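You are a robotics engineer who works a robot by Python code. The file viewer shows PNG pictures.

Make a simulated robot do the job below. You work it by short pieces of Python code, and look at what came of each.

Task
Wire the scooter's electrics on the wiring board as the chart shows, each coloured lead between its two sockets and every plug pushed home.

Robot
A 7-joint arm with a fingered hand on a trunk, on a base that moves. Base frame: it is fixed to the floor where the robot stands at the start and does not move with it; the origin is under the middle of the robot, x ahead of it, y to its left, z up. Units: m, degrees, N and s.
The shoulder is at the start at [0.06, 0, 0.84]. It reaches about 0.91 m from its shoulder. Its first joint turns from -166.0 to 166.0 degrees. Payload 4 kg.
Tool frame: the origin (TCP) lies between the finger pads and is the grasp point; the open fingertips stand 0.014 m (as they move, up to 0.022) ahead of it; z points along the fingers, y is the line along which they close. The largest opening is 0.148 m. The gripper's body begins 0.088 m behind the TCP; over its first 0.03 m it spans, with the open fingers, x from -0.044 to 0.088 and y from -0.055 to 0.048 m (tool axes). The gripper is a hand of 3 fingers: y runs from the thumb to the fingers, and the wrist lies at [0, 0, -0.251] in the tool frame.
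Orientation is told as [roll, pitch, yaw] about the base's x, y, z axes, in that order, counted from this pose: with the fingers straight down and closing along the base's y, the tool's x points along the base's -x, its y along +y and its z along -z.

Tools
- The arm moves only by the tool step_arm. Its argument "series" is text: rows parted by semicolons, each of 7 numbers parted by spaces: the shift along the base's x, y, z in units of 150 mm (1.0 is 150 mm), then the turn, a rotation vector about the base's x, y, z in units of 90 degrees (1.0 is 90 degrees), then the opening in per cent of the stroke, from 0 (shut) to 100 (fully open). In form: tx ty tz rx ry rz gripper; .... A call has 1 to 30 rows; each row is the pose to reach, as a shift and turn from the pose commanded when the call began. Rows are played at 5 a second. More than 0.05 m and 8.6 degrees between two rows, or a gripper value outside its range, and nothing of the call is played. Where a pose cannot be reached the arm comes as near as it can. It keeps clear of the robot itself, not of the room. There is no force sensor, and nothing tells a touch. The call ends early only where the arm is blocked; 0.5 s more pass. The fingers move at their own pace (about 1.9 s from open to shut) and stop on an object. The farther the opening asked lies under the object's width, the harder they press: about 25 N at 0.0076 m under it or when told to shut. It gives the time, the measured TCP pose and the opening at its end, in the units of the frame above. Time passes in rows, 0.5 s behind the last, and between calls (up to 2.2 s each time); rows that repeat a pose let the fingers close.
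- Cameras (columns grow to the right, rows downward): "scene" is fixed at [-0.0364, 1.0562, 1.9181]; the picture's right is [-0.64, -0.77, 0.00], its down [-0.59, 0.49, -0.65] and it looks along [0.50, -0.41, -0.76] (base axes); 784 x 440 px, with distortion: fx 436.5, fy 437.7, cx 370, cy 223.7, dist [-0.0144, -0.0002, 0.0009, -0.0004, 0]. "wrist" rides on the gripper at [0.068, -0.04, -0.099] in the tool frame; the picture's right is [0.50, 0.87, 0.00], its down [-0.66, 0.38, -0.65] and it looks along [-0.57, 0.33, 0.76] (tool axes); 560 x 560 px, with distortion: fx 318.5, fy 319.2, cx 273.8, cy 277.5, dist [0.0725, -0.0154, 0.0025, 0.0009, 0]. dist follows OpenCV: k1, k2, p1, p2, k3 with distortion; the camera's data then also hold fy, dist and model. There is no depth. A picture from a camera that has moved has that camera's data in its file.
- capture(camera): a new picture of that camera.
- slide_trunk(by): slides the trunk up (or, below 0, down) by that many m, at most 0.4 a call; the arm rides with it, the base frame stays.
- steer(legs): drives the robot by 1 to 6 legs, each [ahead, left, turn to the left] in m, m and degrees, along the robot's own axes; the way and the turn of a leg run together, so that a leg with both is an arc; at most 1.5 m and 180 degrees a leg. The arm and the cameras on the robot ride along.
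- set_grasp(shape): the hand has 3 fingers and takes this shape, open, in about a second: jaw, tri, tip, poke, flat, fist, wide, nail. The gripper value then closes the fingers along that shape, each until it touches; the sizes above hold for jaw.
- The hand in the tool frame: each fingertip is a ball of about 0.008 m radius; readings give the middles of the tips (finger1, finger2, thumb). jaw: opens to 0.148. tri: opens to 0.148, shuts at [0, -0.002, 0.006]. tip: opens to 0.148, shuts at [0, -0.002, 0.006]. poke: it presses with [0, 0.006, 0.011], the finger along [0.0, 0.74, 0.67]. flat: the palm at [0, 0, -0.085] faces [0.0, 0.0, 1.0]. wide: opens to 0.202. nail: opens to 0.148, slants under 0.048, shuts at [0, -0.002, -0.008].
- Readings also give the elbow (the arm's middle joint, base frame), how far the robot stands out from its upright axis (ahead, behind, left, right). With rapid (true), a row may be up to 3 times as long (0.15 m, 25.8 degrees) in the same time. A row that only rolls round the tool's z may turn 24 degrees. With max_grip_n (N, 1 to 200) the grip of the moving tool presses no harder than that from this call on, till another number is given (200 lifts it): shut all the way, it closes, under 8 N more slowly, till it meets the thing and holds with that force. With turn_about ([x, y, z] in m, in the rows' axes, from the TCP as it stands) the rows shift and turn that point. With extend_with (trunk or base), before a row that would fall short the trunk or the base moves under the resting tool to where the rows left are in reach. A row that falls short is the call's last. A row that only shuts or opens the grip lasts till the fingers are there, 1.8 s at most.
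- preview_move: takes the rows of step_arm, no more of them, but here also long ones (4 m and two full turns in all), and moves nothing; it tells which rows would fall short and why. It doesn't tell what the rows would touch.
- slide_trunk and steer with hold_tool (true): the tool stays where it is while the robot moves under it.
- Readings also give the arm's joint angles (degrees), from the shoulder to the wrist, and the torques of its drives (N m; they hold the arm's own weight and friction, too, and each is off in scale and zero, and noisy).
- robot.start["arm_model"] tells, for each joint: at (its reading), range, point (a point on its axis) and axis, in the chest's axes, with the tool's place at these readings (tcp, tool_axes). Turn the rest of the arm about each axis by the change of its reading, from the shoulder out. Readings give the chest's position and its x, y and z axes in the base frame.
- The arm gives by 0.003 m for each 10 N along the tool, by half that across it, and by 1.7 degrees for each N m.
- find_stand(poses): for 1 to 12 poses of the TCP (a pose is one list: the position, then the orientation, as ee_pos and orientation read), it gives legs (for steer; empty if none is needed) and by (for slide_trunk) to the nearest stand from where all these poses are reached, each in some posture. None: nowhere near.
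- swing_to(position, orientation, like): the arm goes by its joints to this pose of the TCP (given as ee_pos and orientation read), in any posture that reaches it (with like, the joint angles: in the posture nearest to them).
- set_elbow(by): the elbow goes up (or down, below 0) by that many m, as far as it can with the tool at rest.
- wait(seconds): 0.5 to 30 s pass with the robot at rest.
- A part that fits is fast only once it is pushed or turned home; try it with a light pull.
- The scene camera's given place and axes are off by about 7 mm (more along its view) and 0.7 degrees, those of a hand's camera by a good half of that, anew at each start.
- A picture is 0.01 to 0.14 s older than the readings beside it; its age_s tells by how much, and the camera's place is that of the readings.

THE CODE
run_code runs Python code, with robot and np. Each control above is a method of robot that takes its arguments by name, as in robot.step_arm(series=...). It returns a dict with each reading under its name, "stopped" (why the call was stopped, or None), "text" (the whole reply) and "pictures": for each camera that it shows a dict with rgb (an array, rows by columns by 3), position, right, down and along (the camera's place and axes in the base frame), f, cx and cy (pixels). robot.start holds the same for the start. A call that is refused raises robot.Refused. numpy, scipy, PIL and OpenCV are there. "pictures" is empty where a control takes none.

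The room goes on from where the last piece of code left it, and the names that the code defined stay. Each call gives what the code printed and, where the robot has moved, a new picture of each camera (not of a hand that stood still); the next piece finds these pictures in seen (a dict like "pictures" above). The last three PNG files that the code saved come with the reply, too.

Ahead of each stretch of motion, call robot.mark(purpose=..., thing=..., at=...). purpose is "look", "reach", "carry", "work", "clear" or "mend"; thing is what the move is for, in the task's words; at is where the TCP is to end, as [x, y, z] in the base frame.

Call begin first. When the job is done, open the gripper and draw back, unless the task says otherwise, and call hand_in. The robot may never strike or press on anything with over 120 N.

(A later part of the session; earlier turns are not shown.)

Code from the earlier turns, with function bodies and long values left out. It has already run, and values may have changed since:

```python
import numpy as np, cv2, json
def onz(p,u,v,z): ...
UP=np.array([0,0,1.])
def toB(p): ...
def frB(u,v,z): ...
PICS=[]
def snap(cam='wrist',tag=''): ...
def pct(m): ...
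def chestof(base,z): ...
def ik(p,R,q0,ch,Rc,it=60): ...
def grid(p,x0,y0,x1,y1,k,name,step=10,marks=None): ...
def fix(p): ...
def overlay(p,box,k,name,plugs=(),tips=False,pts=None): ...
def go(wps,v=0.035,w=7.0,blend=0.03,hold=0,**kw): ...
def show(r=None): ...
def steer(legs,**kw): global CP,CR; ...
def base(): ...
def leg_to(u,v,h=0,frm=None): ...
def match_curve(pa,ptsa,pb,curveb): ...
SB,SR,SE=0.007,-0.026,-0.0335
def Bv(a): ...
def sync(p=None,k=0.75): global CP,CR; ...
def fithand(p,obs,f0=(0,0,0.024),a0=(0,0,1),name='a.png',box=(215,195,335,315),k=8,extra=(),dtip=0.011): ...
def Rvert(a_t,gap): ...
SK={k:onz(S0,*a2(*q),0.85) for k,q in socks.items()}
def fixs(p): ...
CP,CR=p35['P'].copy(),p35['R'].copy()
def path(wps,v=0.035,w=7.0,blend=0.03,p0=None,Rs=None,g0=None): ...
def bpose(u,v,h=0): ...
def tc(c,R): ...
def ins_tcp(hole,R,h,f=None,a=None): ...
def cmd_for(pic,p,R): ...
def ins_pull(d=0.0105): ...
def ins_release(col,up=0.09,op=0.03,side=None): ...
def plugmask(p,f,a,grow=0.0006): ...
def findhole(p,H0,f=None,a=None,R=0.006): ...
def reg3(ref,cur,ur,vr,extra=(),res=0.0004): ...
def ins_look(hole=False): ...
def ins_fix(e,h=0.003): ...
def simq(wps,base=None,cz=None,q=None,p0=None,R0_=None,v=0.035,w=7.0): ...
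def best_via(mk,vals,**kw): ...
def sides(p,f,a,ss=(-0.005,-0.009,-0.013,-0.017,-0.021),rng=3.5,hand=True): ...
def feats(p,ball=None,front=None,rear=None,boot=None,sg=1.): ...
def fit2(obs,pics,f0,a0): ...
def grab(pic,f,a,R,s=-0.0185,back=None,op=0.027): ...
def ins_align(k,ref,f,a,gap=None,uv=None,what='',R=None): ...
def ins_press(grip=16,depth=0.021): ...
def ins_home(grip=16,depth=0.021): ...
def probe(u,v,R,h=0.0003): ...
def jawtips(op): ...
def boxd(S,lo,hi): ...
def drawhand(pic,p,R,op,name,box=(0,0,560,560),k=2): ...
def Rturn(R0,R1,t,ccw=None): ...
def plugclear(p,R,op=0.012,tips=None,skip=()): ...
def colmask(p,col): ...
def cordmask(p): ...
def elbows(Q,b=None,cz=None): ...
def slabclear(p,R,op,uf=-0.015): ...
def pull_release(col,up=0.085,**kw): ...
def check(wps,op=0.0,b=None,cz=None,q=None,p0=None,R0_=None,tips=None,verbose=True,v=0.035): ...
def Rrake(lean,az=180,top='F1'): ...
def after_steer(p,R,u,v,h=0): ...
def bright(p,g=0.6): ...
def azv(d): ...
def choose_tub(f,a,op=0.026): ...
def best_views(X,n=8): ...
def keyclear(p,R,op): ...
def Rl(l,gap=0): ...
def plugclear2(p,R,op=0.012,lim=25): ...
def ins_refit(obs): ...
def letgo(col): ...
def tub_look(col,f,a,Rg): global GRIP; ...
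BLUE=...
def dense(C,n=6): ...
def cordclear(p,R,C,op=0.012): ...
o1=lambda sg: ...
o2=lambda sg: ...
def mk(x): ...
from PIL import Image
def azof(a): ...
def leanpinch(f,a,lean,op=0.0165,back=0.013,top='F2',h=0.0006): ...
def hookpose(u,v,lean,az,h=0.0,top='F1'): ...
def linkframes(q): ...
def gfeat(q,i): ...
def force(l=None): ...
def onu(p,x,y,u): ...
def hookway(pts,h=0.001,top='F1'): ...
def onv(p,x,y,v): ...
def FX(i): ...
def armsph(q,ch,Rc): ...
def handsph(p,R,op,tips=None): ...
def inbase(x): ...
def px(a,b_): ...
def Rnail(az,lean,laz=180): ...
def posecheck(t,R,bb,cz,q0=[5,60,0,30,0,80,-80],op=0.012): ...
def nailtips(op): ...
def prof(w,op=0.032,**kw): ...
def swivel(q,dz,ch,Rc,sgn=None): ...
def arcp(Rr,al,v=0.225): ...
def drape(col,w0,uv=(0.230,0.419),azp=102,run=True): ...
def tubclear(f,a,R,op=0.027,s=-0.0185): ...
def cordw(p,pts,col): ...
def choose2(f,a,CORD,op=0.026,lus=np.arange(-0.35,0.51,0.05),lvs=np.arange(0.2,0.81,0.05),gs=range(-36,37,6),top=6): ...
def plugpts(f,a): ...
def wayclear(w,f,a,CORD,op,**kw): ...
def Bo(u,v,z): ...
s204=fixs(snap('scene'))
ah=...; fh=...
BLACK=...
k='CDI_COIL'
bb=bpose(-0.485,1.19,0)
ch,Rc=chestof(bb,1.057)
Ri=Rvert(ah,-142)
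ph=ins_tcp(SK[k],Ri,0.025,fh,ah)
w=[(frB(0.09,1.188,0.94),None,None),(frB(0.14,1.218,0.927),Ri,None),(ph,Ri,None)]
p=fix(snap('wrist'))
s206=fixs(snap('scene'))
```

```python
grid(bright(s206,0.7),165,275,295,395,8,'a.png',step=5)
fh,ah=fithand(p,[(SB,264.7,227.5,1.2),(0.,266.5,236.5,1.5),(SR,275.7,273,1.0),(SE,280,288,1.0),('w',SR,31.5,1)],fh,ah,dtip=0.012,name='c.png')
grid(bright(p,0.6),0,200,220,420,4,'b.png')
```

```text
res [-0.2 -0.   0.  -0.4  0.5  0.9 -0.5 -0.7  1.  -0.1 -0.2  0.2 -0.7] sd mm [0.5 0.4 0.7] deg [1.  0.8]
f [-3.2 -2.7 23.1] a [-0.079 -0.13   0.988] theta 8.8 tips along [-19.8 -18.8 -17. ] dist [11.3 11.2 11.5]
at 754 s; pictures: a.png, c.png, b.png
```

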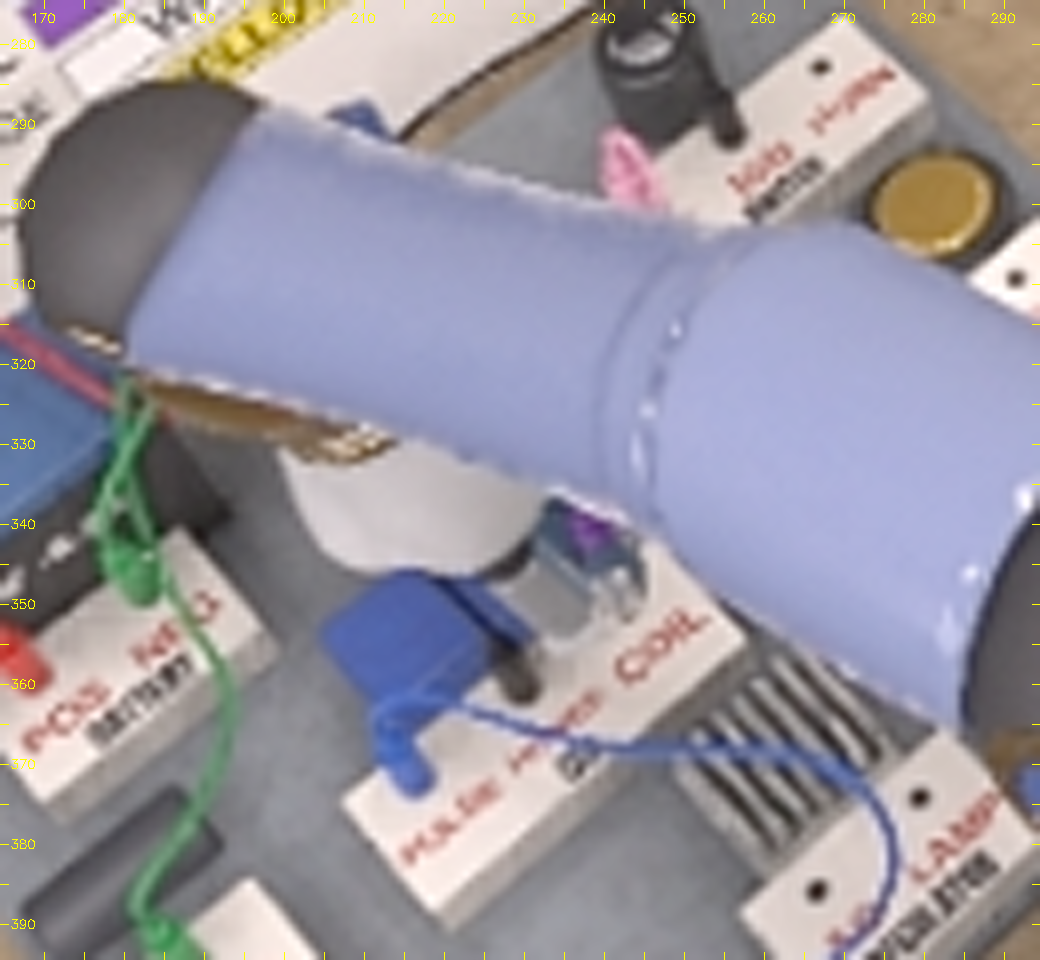

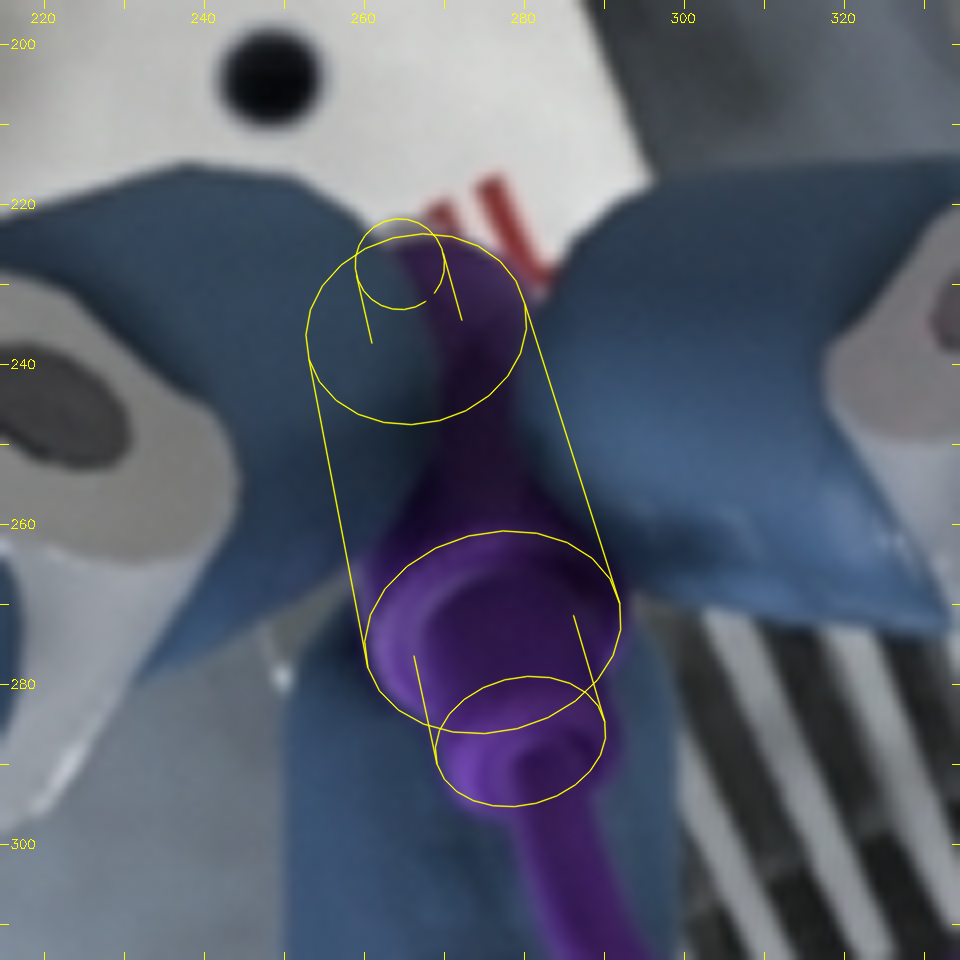

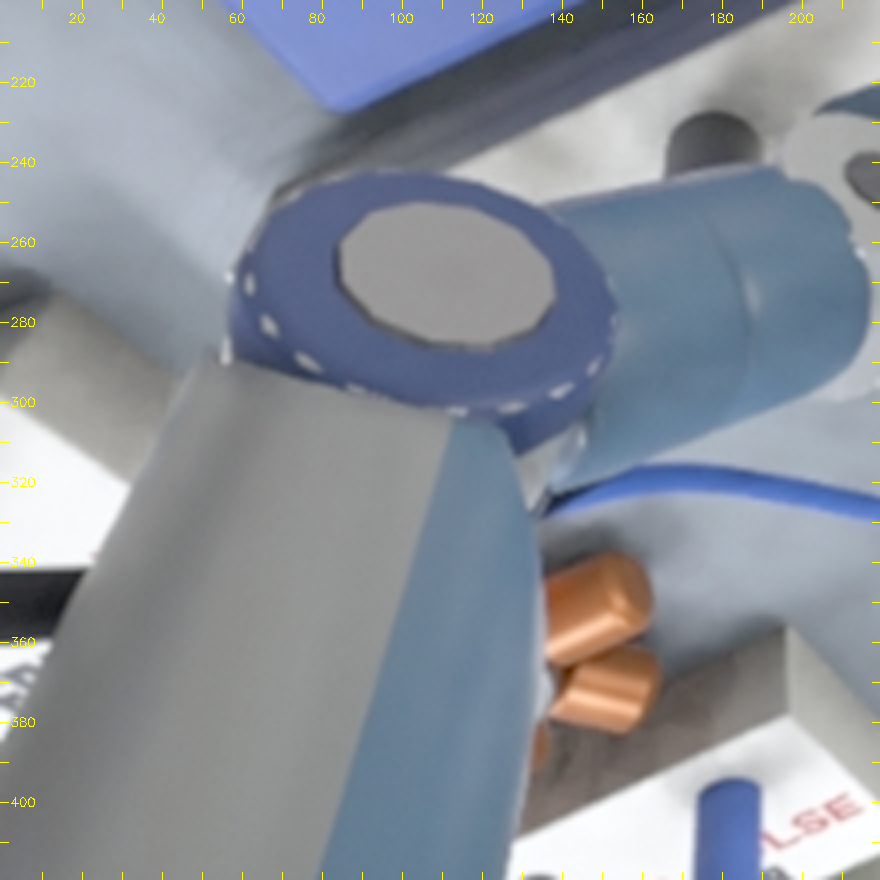

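```python
print(force()[0])
ins_align('CDI_COIL',p,fh,ah,gap=-143,what='purple plug into CDI COIL')
```

```text
[-0.4 -0.2 -0.2]
hole corr 0.99
hole [0.1606 1.259  0.8598] was [0.1583 1.2586 0.8598]
  hole seen [-0.4  0.6  0. ] corr 1.0
tip-hole mm [-0.5  2.2  6.1] axis [-0.002  0.003 -1.   ]
  hole seen [1.  0.6 0. ] corr 0.99
tip-hole mm [0.8 0.8 3.3] axis [-0.005  0.004 -1.   ]
t 756.0 stopped None B [0.1629 1.2592 0.8966] ori [7.7, 4.2, 133.9] open 0.0115 meas-cmd mm [ 0.3  1.5 -0.8] [-0.   0.2 -0.1]
  q [-3.2, 53.5, 14.2, 59.4, -19.3, 74.0, 161.0] tq [0.28, -14.18, 1.51, -6.9, -0.06, 0.02, -0.04] chest z 1.0562
  tips [[8.4, 4.8, 5.0], [-10.6, 6.7, 4.8], [0.7, -11.6, 5.1]]
at 756 s; pictures: scene, wrist, a.png
```

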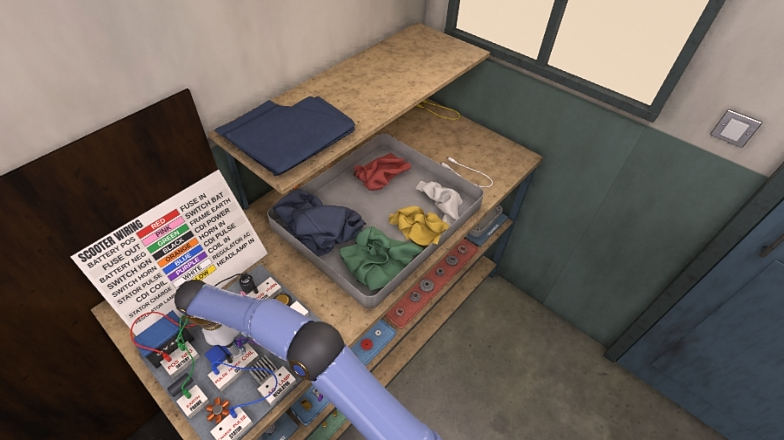

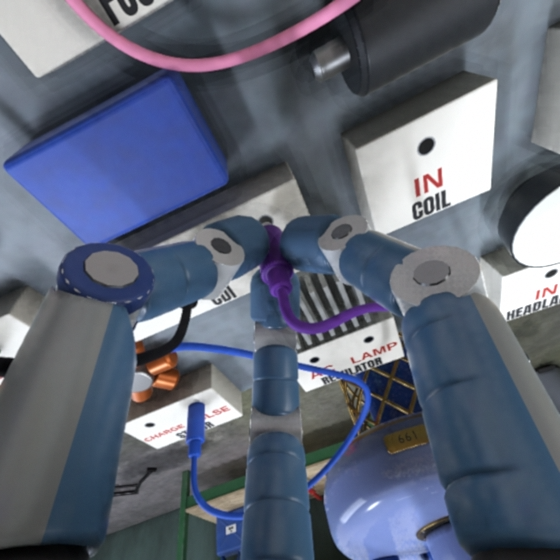

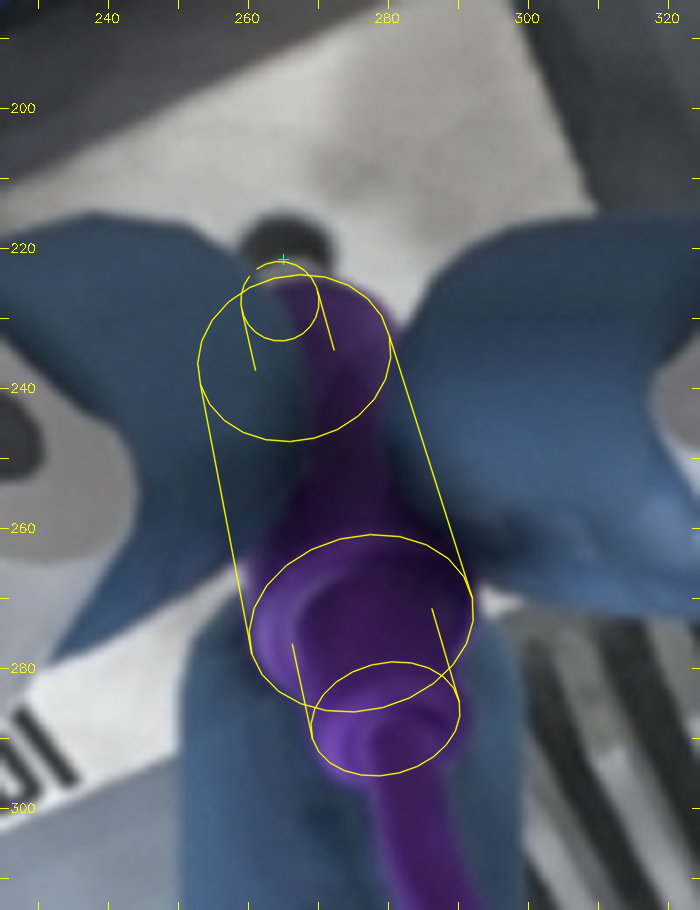

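```python
ok=ins_press();print(force()[0])
```

```text
reg [-0.8 -0.4  0.5] score 0.8 TCP [0.1609 1.2573 0.8883]
tip-hole mm [-1.  -0.7 -4.5] axis [-0.005  0.004 -1.   ]
half in, F 1.9 shift [-0.1  0.1  0. ]
t 758.7 stopped None B [0.1613 1.2587 0.8792] ori [7.1, 4.5, 133.8] open 0.0106 meas-cmd mm [-0.4  1.1  6. ] [ 0.2 -0.4 -0.1]
  q [-3.2, 54.4, 13.7, 60.8, -19.3, 71.4, 161.3] tq [1.42, -7.27, -1.45, -1.95, -0.28, -0.39, 0.01] chest z 1.0582
  tips [[10.3, 6.3, 4.1], [-9.8, 6.3, 4.8], [-0.8, -10.4, 4.7]]
  reg [-0.7  0.   0.4] score 0.82 TCP [0.1613 1.2583 0.8794]
tip-hole mm [ -0.3   0.4 -13.4] axis [ 0.003  0.005 -1.   ]
pressed, F 13.1
[-0.5  2.7 13.4]
at 759 s; pictures: scene, wrist, b.png, a.png
```

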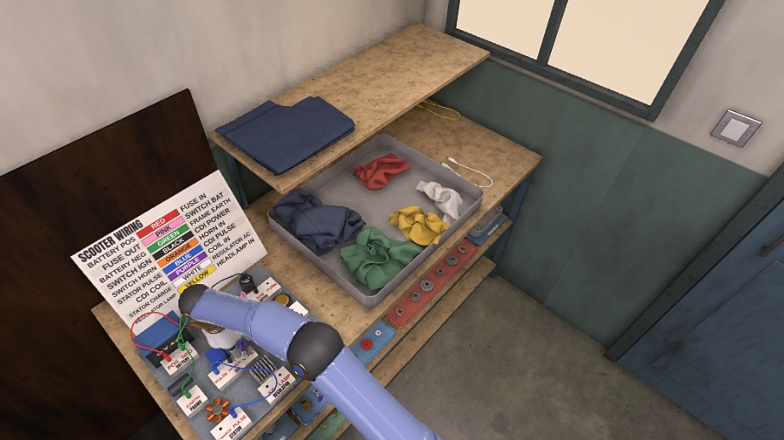

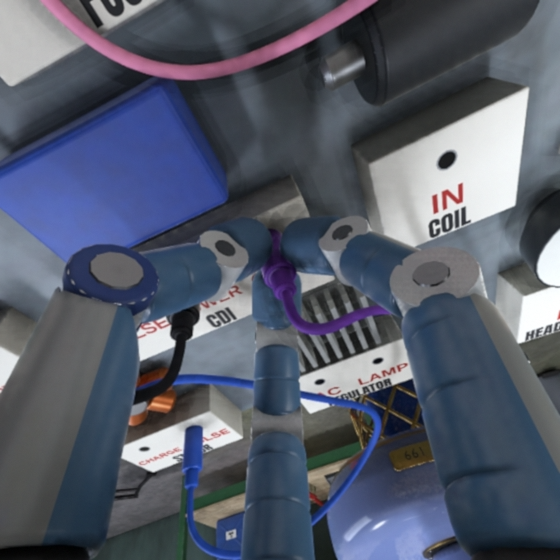

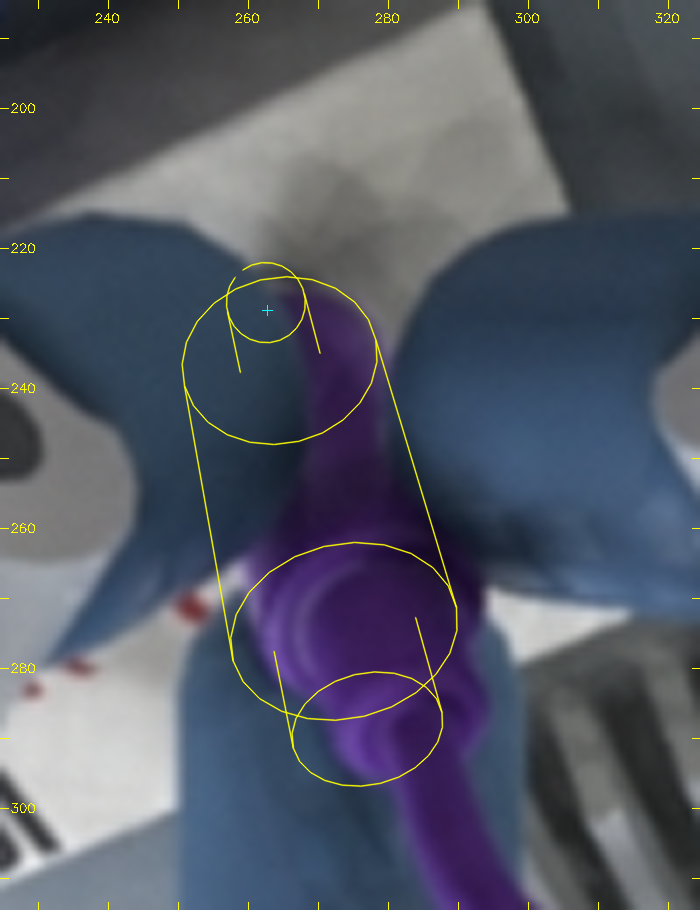

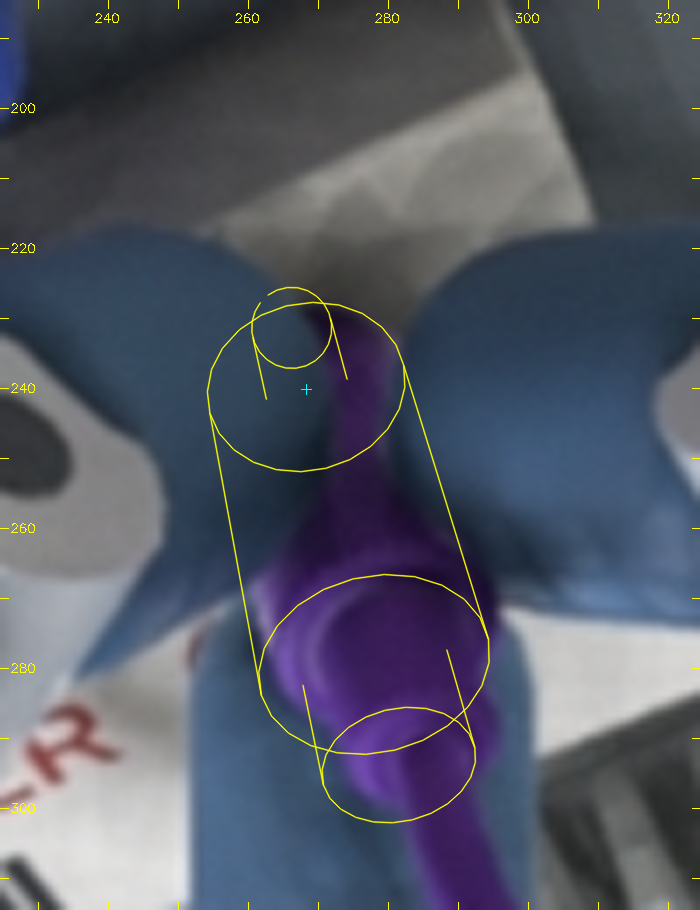

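```python
p=pull_release('purple',op=0.026,up=0.045);p207=p
s207=fixs(snap('scene'));grid(bright(s207,0.7),165,255,315,395,7,'b.png',step=5)
```

```text
t 759.6 stopped None B [0.1612 1.2575 0.8805] ori [7.5, 4.2, 133.7] open 0.0102 meas-cmd mm [-0.3  0.4 -3.2] [ 0.1  0.1 -0.3]
  q [-3.2, 54.0, 13.6, 61.0, -19.0, 71.8, 161.2] tq [1.36, -15.83, -0.11, -7.37, -0.46, 0.62, 0.0] chest z 1.0579
  tips [[9.3, 5.0, 5.2], [-9.8, 6.3, 4.8], [0.6, -11.1, 5.2]]
  reg [-0.4  0.8  0.3] score 0.86 TCP [0.1609 1.2581 0.8809]
tip-hole mm [ -0.9   0.2 -11.9] axis [-0.005  0.004 -1.   ]
pull, F -2.5
rise mm 1.6
t 761.5 stopped None B [0.1635 1.2646 0.9241] ori [7.5, 4.4, 133.9] open 0.0275 meas-cmd mm [-0.7  1.1 -2.8] [-0.  -0.1 -0.1]
  q [-3.1, 52.7, 16.0, 56.3, -20.2, 78.1, 161.2] tq [0.84, -13.96, 1.57, -7.33, 0.0, 0.2, -0.05] chest z 1.0593
  tips [[19.2, 9.8, 6.1], [-18.2, 11.0, 6.2], [0.4, -21.6, 5.6]]
at 761 s; pictures: scene, wrist, c.png, a.png, b.png
```

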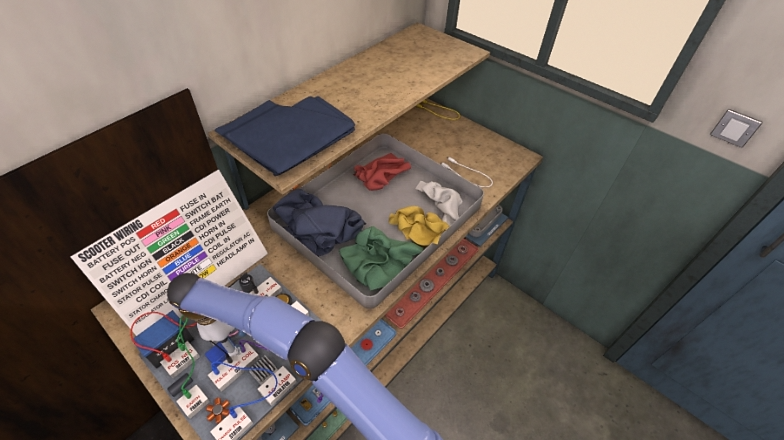

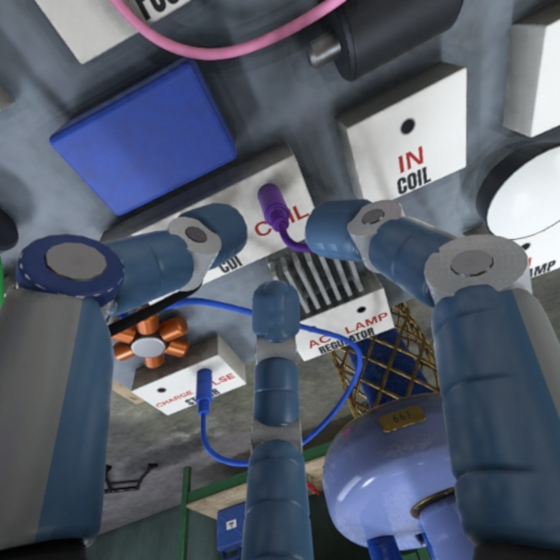

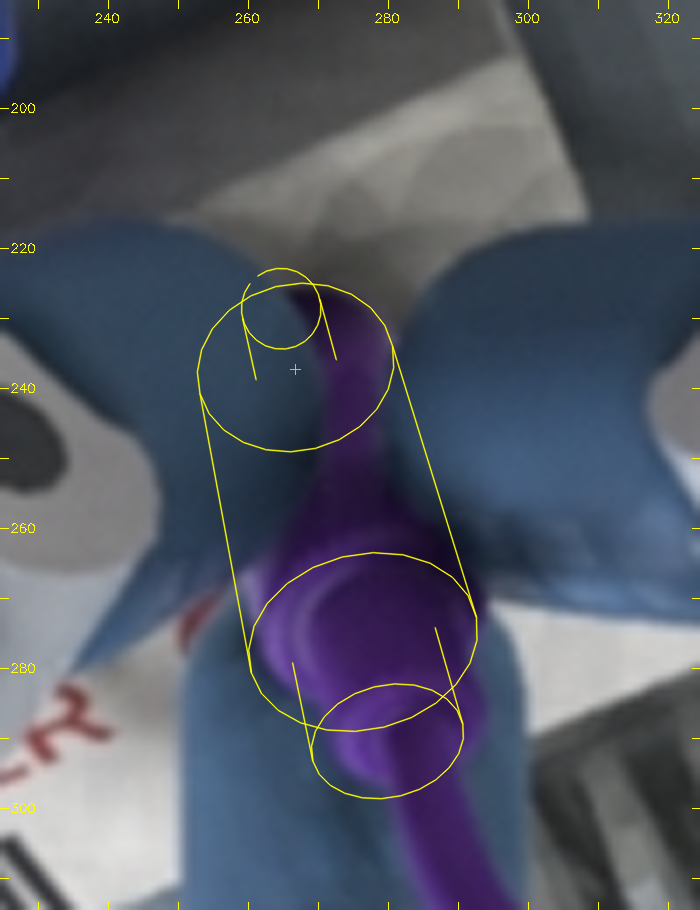

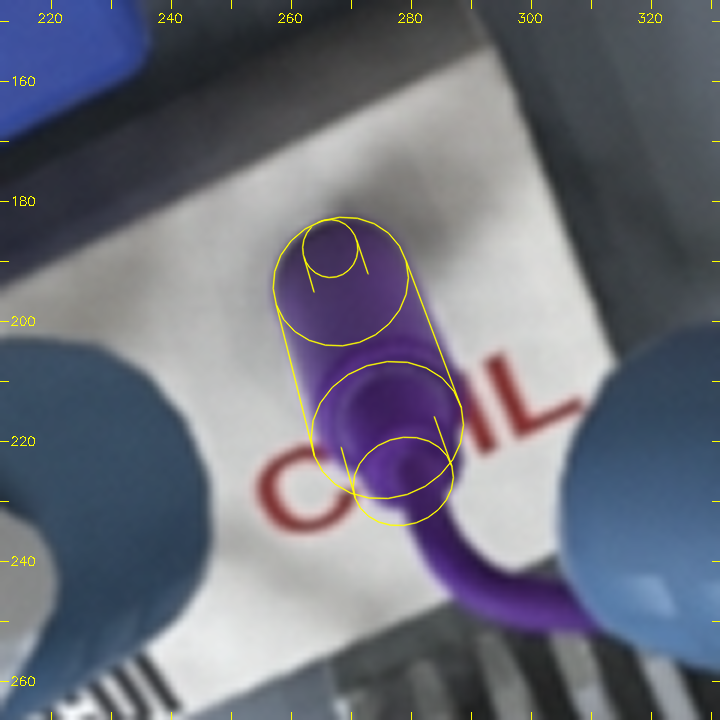

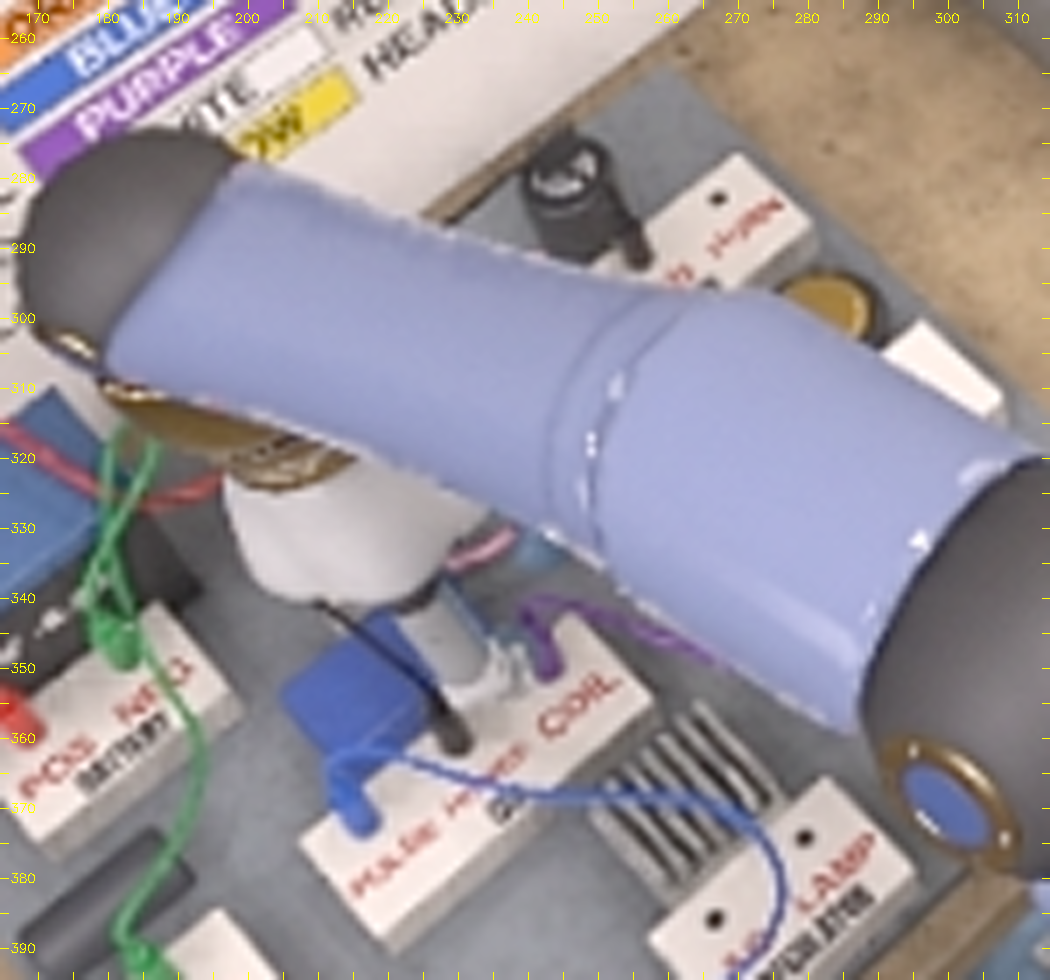

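```python
t=frB(0.085,1.195,0.945)
robot.mark(purpose='clear',thing='purple plug in CDI COIL',at=list(map(float,t)))
go([(frB(0.135,1.228,0.938),None,None),(t,None,None)],v=0.022,blend=0.015,hold=1);show();print(force()[0])
p=fix(snap('wrist'));p208=p;s208=fixs(snap('scene'));grid(bright(s208,0.7),165,255,315,395,7,'b.png',step=5)
```

```text
t 763.3 stopped None B [0.0837 1.1938 0.9431] ori [7.4, 4.4, 133.8] open 0.0275 meas-cmd mm [-1.2 -1.3 -1.9] [ 0.1 -0.1 -0.2]
  q [5.9, 34.5, 15.2, 85.5, -17.6, 66.2, 157.4] tq [0.14, -11.06, 1.46, -6.49, -0.02, 0.14, -0.02] chest z 1.0592
  tips [[19.2, 9.8, 6.1], [-18.2, 11.0, 6.2], [0.4, -21.6, 5.6]]
[ 0.1 -0.1  0.4]
at 763 s; pictures: scene, wrist, b.png
```

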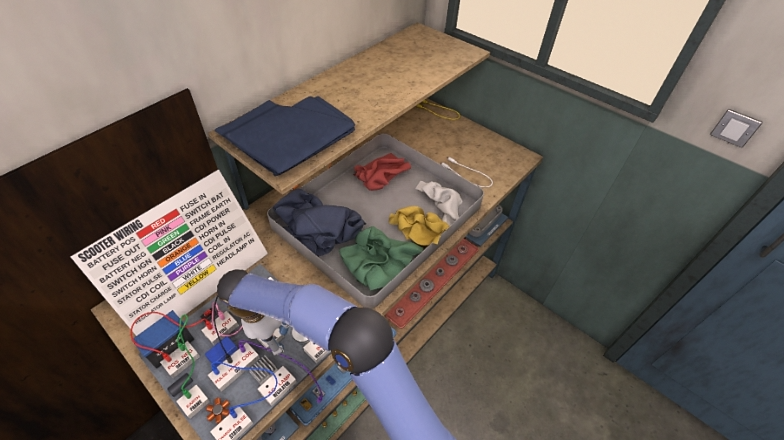

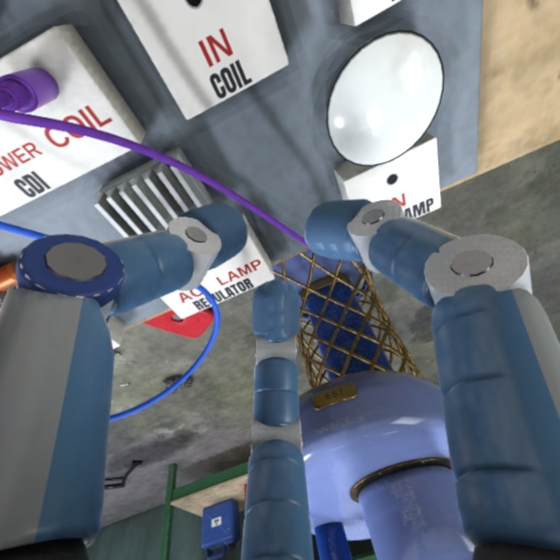

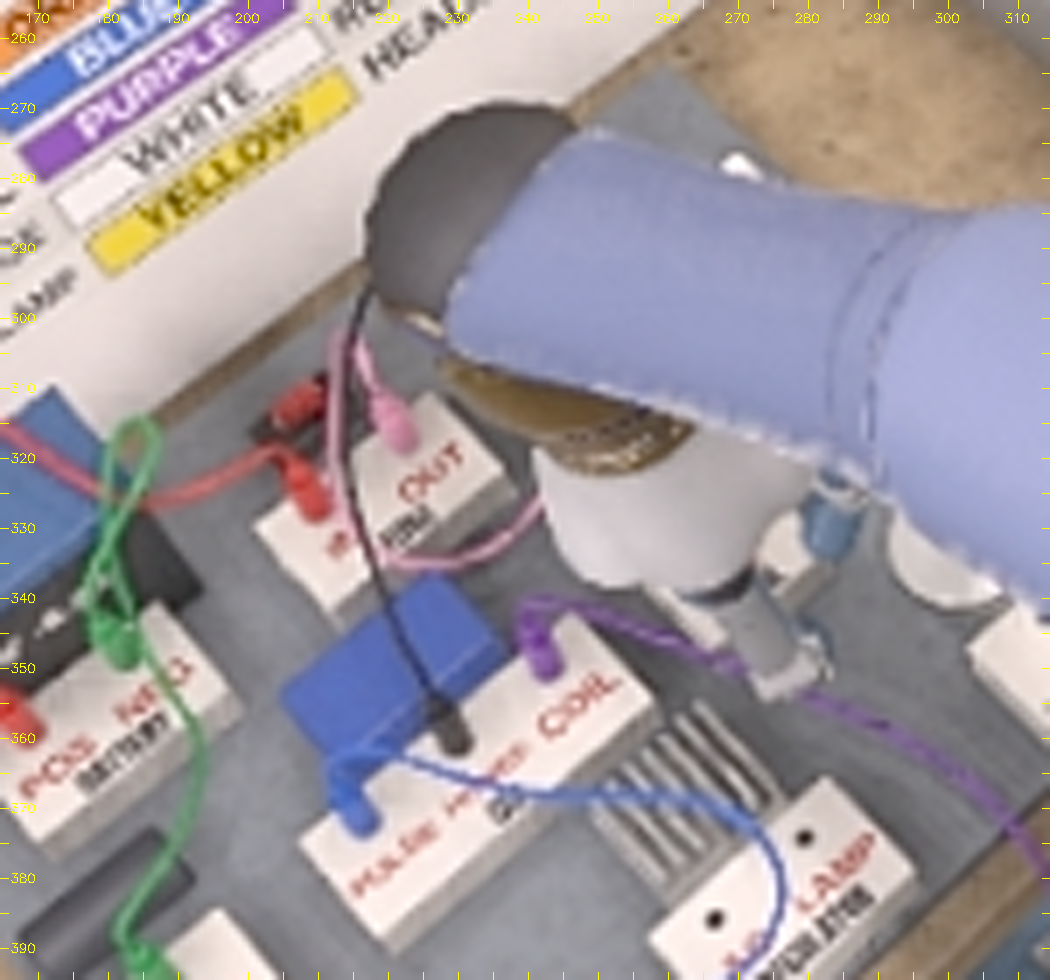

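```python
grid(bright(s208,0.7),290,355,350,415,14,'a.png',step=5)
for i in (272,274,275,276): print(i,toB(PICS[i]['P']).round(4),Bv(PICS[i]['R'][:,2]).round(2))
Image.fromarray(np.hstack([PICS[i]['rgb'] for i in (272,274,276)])).save('b.png')
```

```text
272 [-0.0691  1.2622  0.7568] [ 0.45  0.   -0.89]
274 [-0.0368  1.2454  0.7146] [ 0.44  0.   -0.9 ]
275 [-0.0151  1.2417  0.6851] [ 0.49  0.   -0.87]
276 [-0.015   1.2418  0.6849] [ 0.49  0.   -0.87]
at 763 s; pictures: a.png, b.png
```

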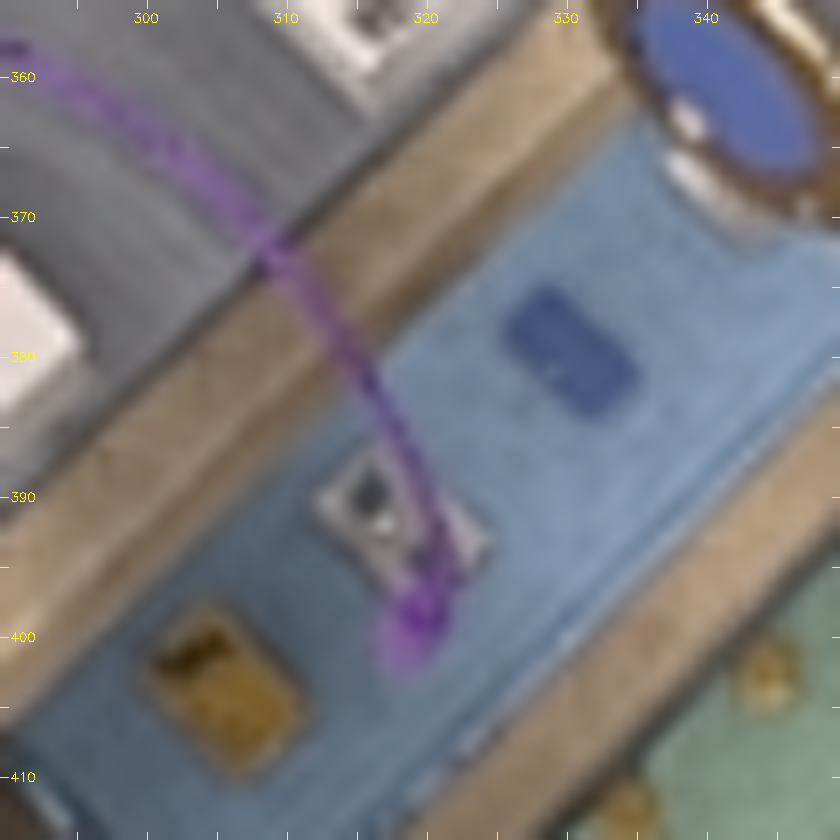

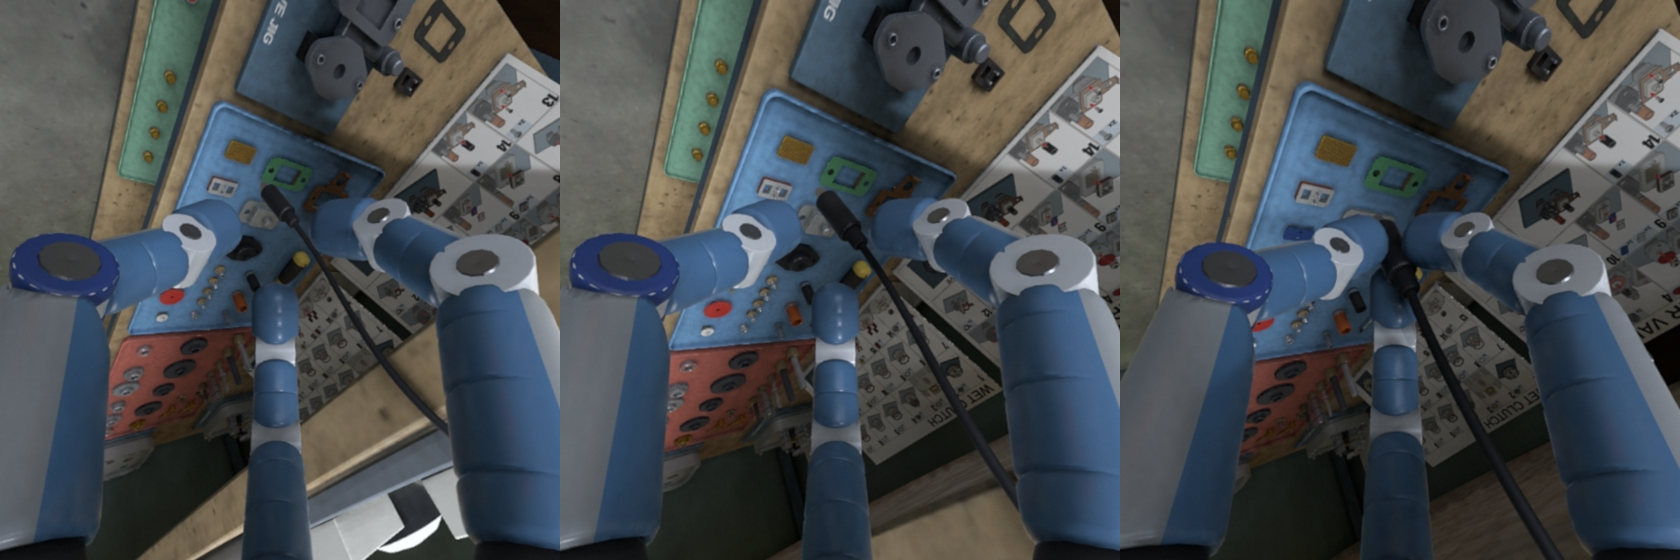

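```python
for z in (0.68,0.70,0.72): print(toB(onz(s208,320,398,z)).round(3))
g0=onz(s208,320,398,0.705);Rg=Rl(28)
pl=g0+Bo(-0.055,0.012,0.07)
w=[(frB(0.0,1.19,0.945),Rturn(CR,Rg,(0.45,0.4),ccw=True),None),(frB(-0.07,toB(pl)[1],0.89),Rturn(CR,Rg,(0.9,0.85),ccw=True),pct(0.032)),(pl,Rg,None)]
Q,e,m=check(w,0.03);print([slabclear(t,R,0.032) for t,R,g in path(w)],[cordclear(t,R,BLUE,0.03)[0] for t,R,g in path(w)])
```

```text
[-0.018  1.172  0.68 ]
[-0.024  1.175  0.7  ]
[-0.03   1.179  0.72 ]
rows 23 ik err 0.0624 q end [-47.  47. -48. 147. -35. -44.  52.] travel 627 max|q| [ 48.  47.  50. 147.  59.  66. 157.] min q4 86.0 
  clear mm {'bench': (45, 20, 0)}
[np.float64(107.5), np.float64(107.7), np.float64(107.9), np.float64(108.1), np.float64(108.2), np.float64(108.3), np.float64(108.4), np.float64(108.3), np.float64(107.5), np.float64(103.9), np.float64(97.4), np.float64(91.4), np.float64(86.5), np.float64(82.8), np.float64(80.4), np.float64(79.4), np.float64(76.1), np.float64(72.5), np.float64(59.7), np.float64(40.4), np.float64(37.9), np.float64(41.5), np.float64(43.7)] [27, 30, 27, 19, 13, 8, 8, 15, 26, 36, 45, 53, 50, 48, 48, 51, 56, 63, 72, 90, 116, 134, 139]
at 763 s; pictures: none, as the robot has not moved
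```

```python
robot.mark(purpose='reach',thing='second purple lead plug',at=list(map(float,g0)))
b0=base();p0_,R0_,bb=after_steer(CP,CR,-0.53,1.18,b0[2])
w=[(frB(-0.015,1.175,0.94),Rturn(CR,Rg,(0.45,0.4),ccw=True),None),(frB(-0.07,toB(pl)[1],0.885),Rturn(CR,Rg,(0.9,0.85),ccw=True),pct(0.032)),(pl,Rg,None)]
Q,e,m=check(w,0.03,b=bb,p0=p0_,R0_=R0_)
if e<0.002:
    steer([leg_to(-0.53,1.18,b0[2])]);print(base())
    go(w,v=0.03,w=8,hold=2);show()
    p=fix(snap('wrist'));p209=p;s209=fixs(snap('scene'));grid(bright(p,0.6),200,130,380,310,5,'a.png')
```

```text
rows 23 ik err 0.0002 q end [  28.   39.   32.  143. -148.   31.  140.] travel 587 max|q| [ 28.  39.  32. 143. 148.  66. 157.] min q4 86.0 
  clear mm {'bench': (45, 20, 0)}
[-0.5298  1.1828 -0.3   ]
t 769.5 stopped None B [-0.0813  1.1861  0.7723] ori [28.0, 0.1, -83.4] open 0.0326 meas-cmd mm [-0.6 -2.1 -2.7] [0.1 0.  0.2]
  q [31.3, 40.5, 34.4, 143.2, -146.9, 32.1, 137.0] tq [0.68, -8.45, 3.09, -1.68, -0.14, 0.37, -0.01] chest z 1.0595
  tips [[21.3, 11.9, 6.4], [-20.4, 11.8, 5.3], [-0.1, -24.4, 6.2]]
at 770 s; pictures: scene, wrist, a.png
```

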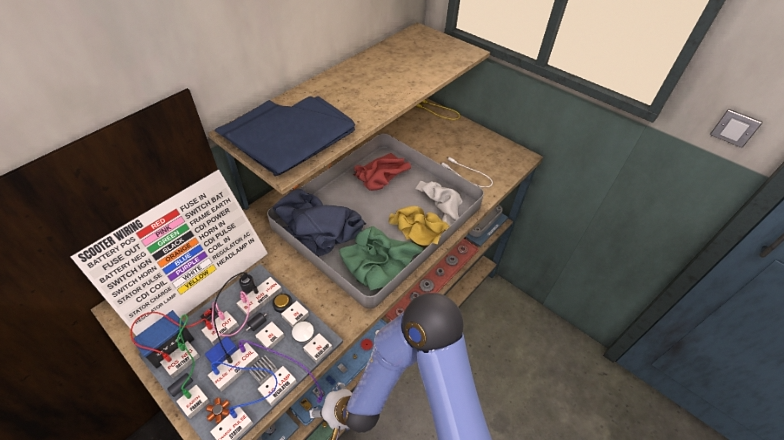

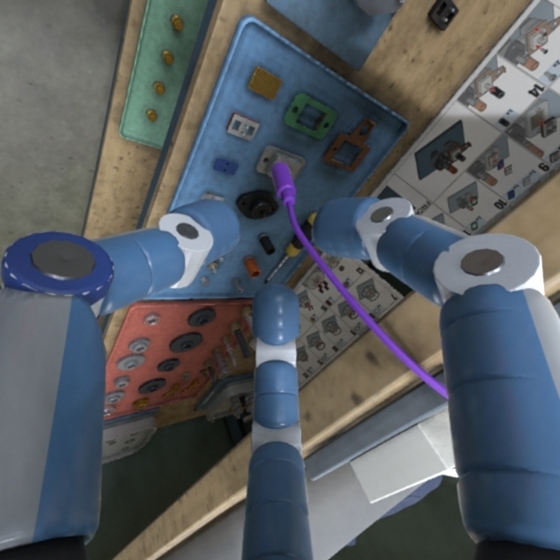

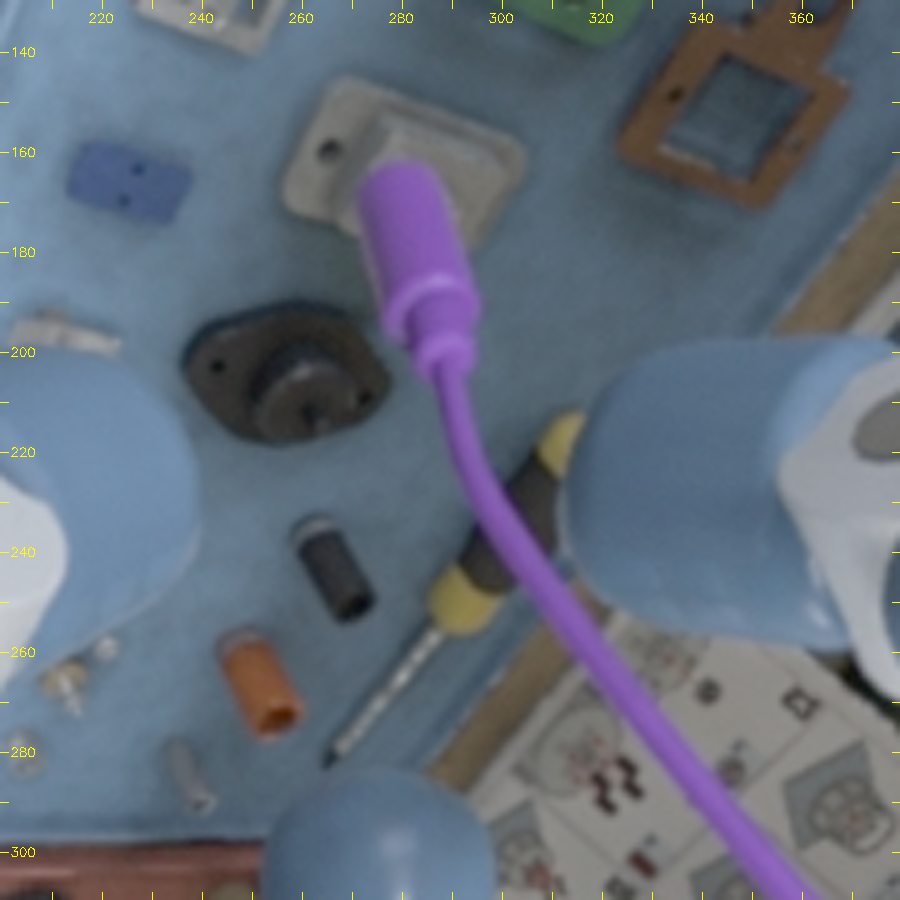

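```python
grid(bright(s209,0.7),295,370,345,415,16,'b.png',step=5)
obs=feats(p,front=(279.5,169),rear=(286,193),boot=(288.5,200.5))+feats(s208,front=(318.3,400.8),rear=(319.8,398),sg=1.0)
f,a=fit2(obs,[p],g0-0.02*UP,-UP)
overlay(bright(p,0.7),(245,145,325,225),8,'a.png',plugs=[(f,a)])
cc=match_curve(p,[(296,226),(316,258),(350,300),(400,355),(440,390)],s208,[(320.5,396),(321,393),(319,388),(315,380),(309,372),(302,365),(292,358)])
for c_,e_ in cc: print(c_.round(3),round(e_*1e3,1))
```

```text
widths [20.8 19.6 19.7 19.8 18.9]
res [-0.5  0.2  0.2  0.1  0.   0.2  0.2  0.6  0.1  1.7 -1.5 -0.1 -1.2 -0.2 -0.9 -0.1  0.9  0.2] sd mm [1.7 0.8 2. ] deg [2.1 1.3]
front [-0.0205  1.1804  0.6747] axis [ 0.2526  0.0771 -0.9645] grasp pt [-0.0253  1.179   0.693 ]
[-0.023  1.169  0.718] 0.0
[-0.029  1.172  0.749] 0.0
[-0.024  1.172  0.778] 0.0
[-0.016  1.172  0.81 ] 0.0
[-0.009  1.174  0.829] 0.0
at 770 s; pictures: b.png, a.png
```

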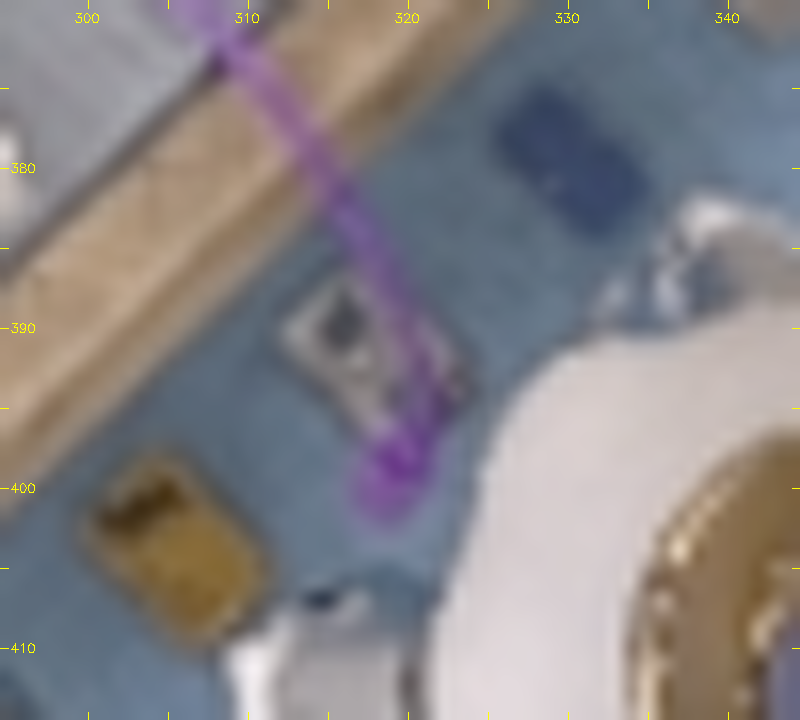

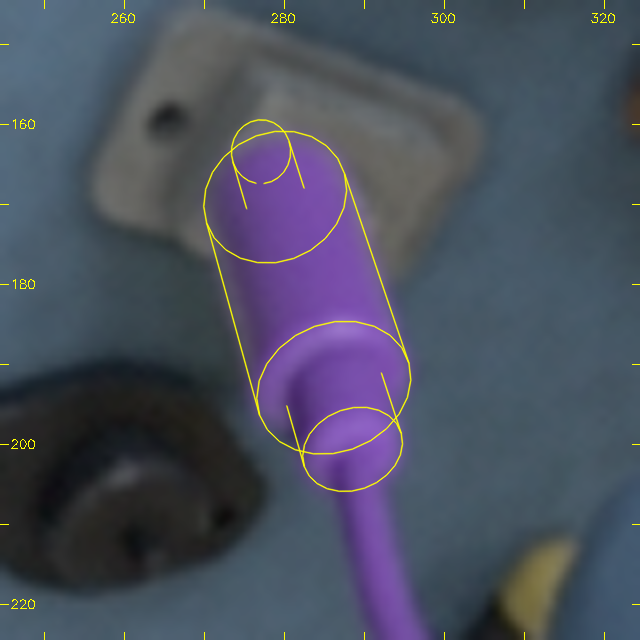

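```python
CORD=np.array([toB(f-a*0.0335)]+[c_ for c_,e_ in cc])
Rg=Rl(29);cg=tc(f-0.0185*a,Rg);pl=cg+Bo(-0.02,-0.005,0.03)
sync(p);pc,Rc_=cmd_for(p,pl,Rg)
w=[(pc,Rc_,None)];Q,e,m=check(w+[(cg,Rg,None)],0.032);print(wayclear(w+[(cg,Rg,None)],f,a,CORD,0.032),slabclear(cg,Rg,0.032))
go(w,v=0.02,hold=2);show()
p=fix(snap('wrist'));p210=p;overlay(bright(p,0.7),(225,175,345,295),7,'a.png',plugs=[(f,a)],tips=True)
```

```text
rows 5 ik err 0.0 q end [  29.   58.   29.  129. -153.   36.  135.] travel 51 max|q| [ 31.  58.  34. 143. 153.  36. 137.] min q4 129.0 
  clear mm {'bench': (22, 3, 0)}
[746.    3.    7.7] 18.3
t 771.0 stopped None B [-0.0503  1.1745  0.7266] ori [28.7, 0.1, -83.6] open 0.0326 meas-cmd mm [-2.2 -0.1 -1.7] [0.1 0.3 0. ]
  q [31.5, 51.6, 31.6, 135.1, -151.3, 35.0, 134.5] tq [0.4, -9.88, 4.36, -0.84, -0.12, 0.57, 0.04] chest z 1.0595
  tips [[21.3, 11.9, 6.4], [-20.4, 11.8, 5.3], [-0.1, -24.4, 6.2]]
at 771 s; pictures: scene, wrist, a.png
```

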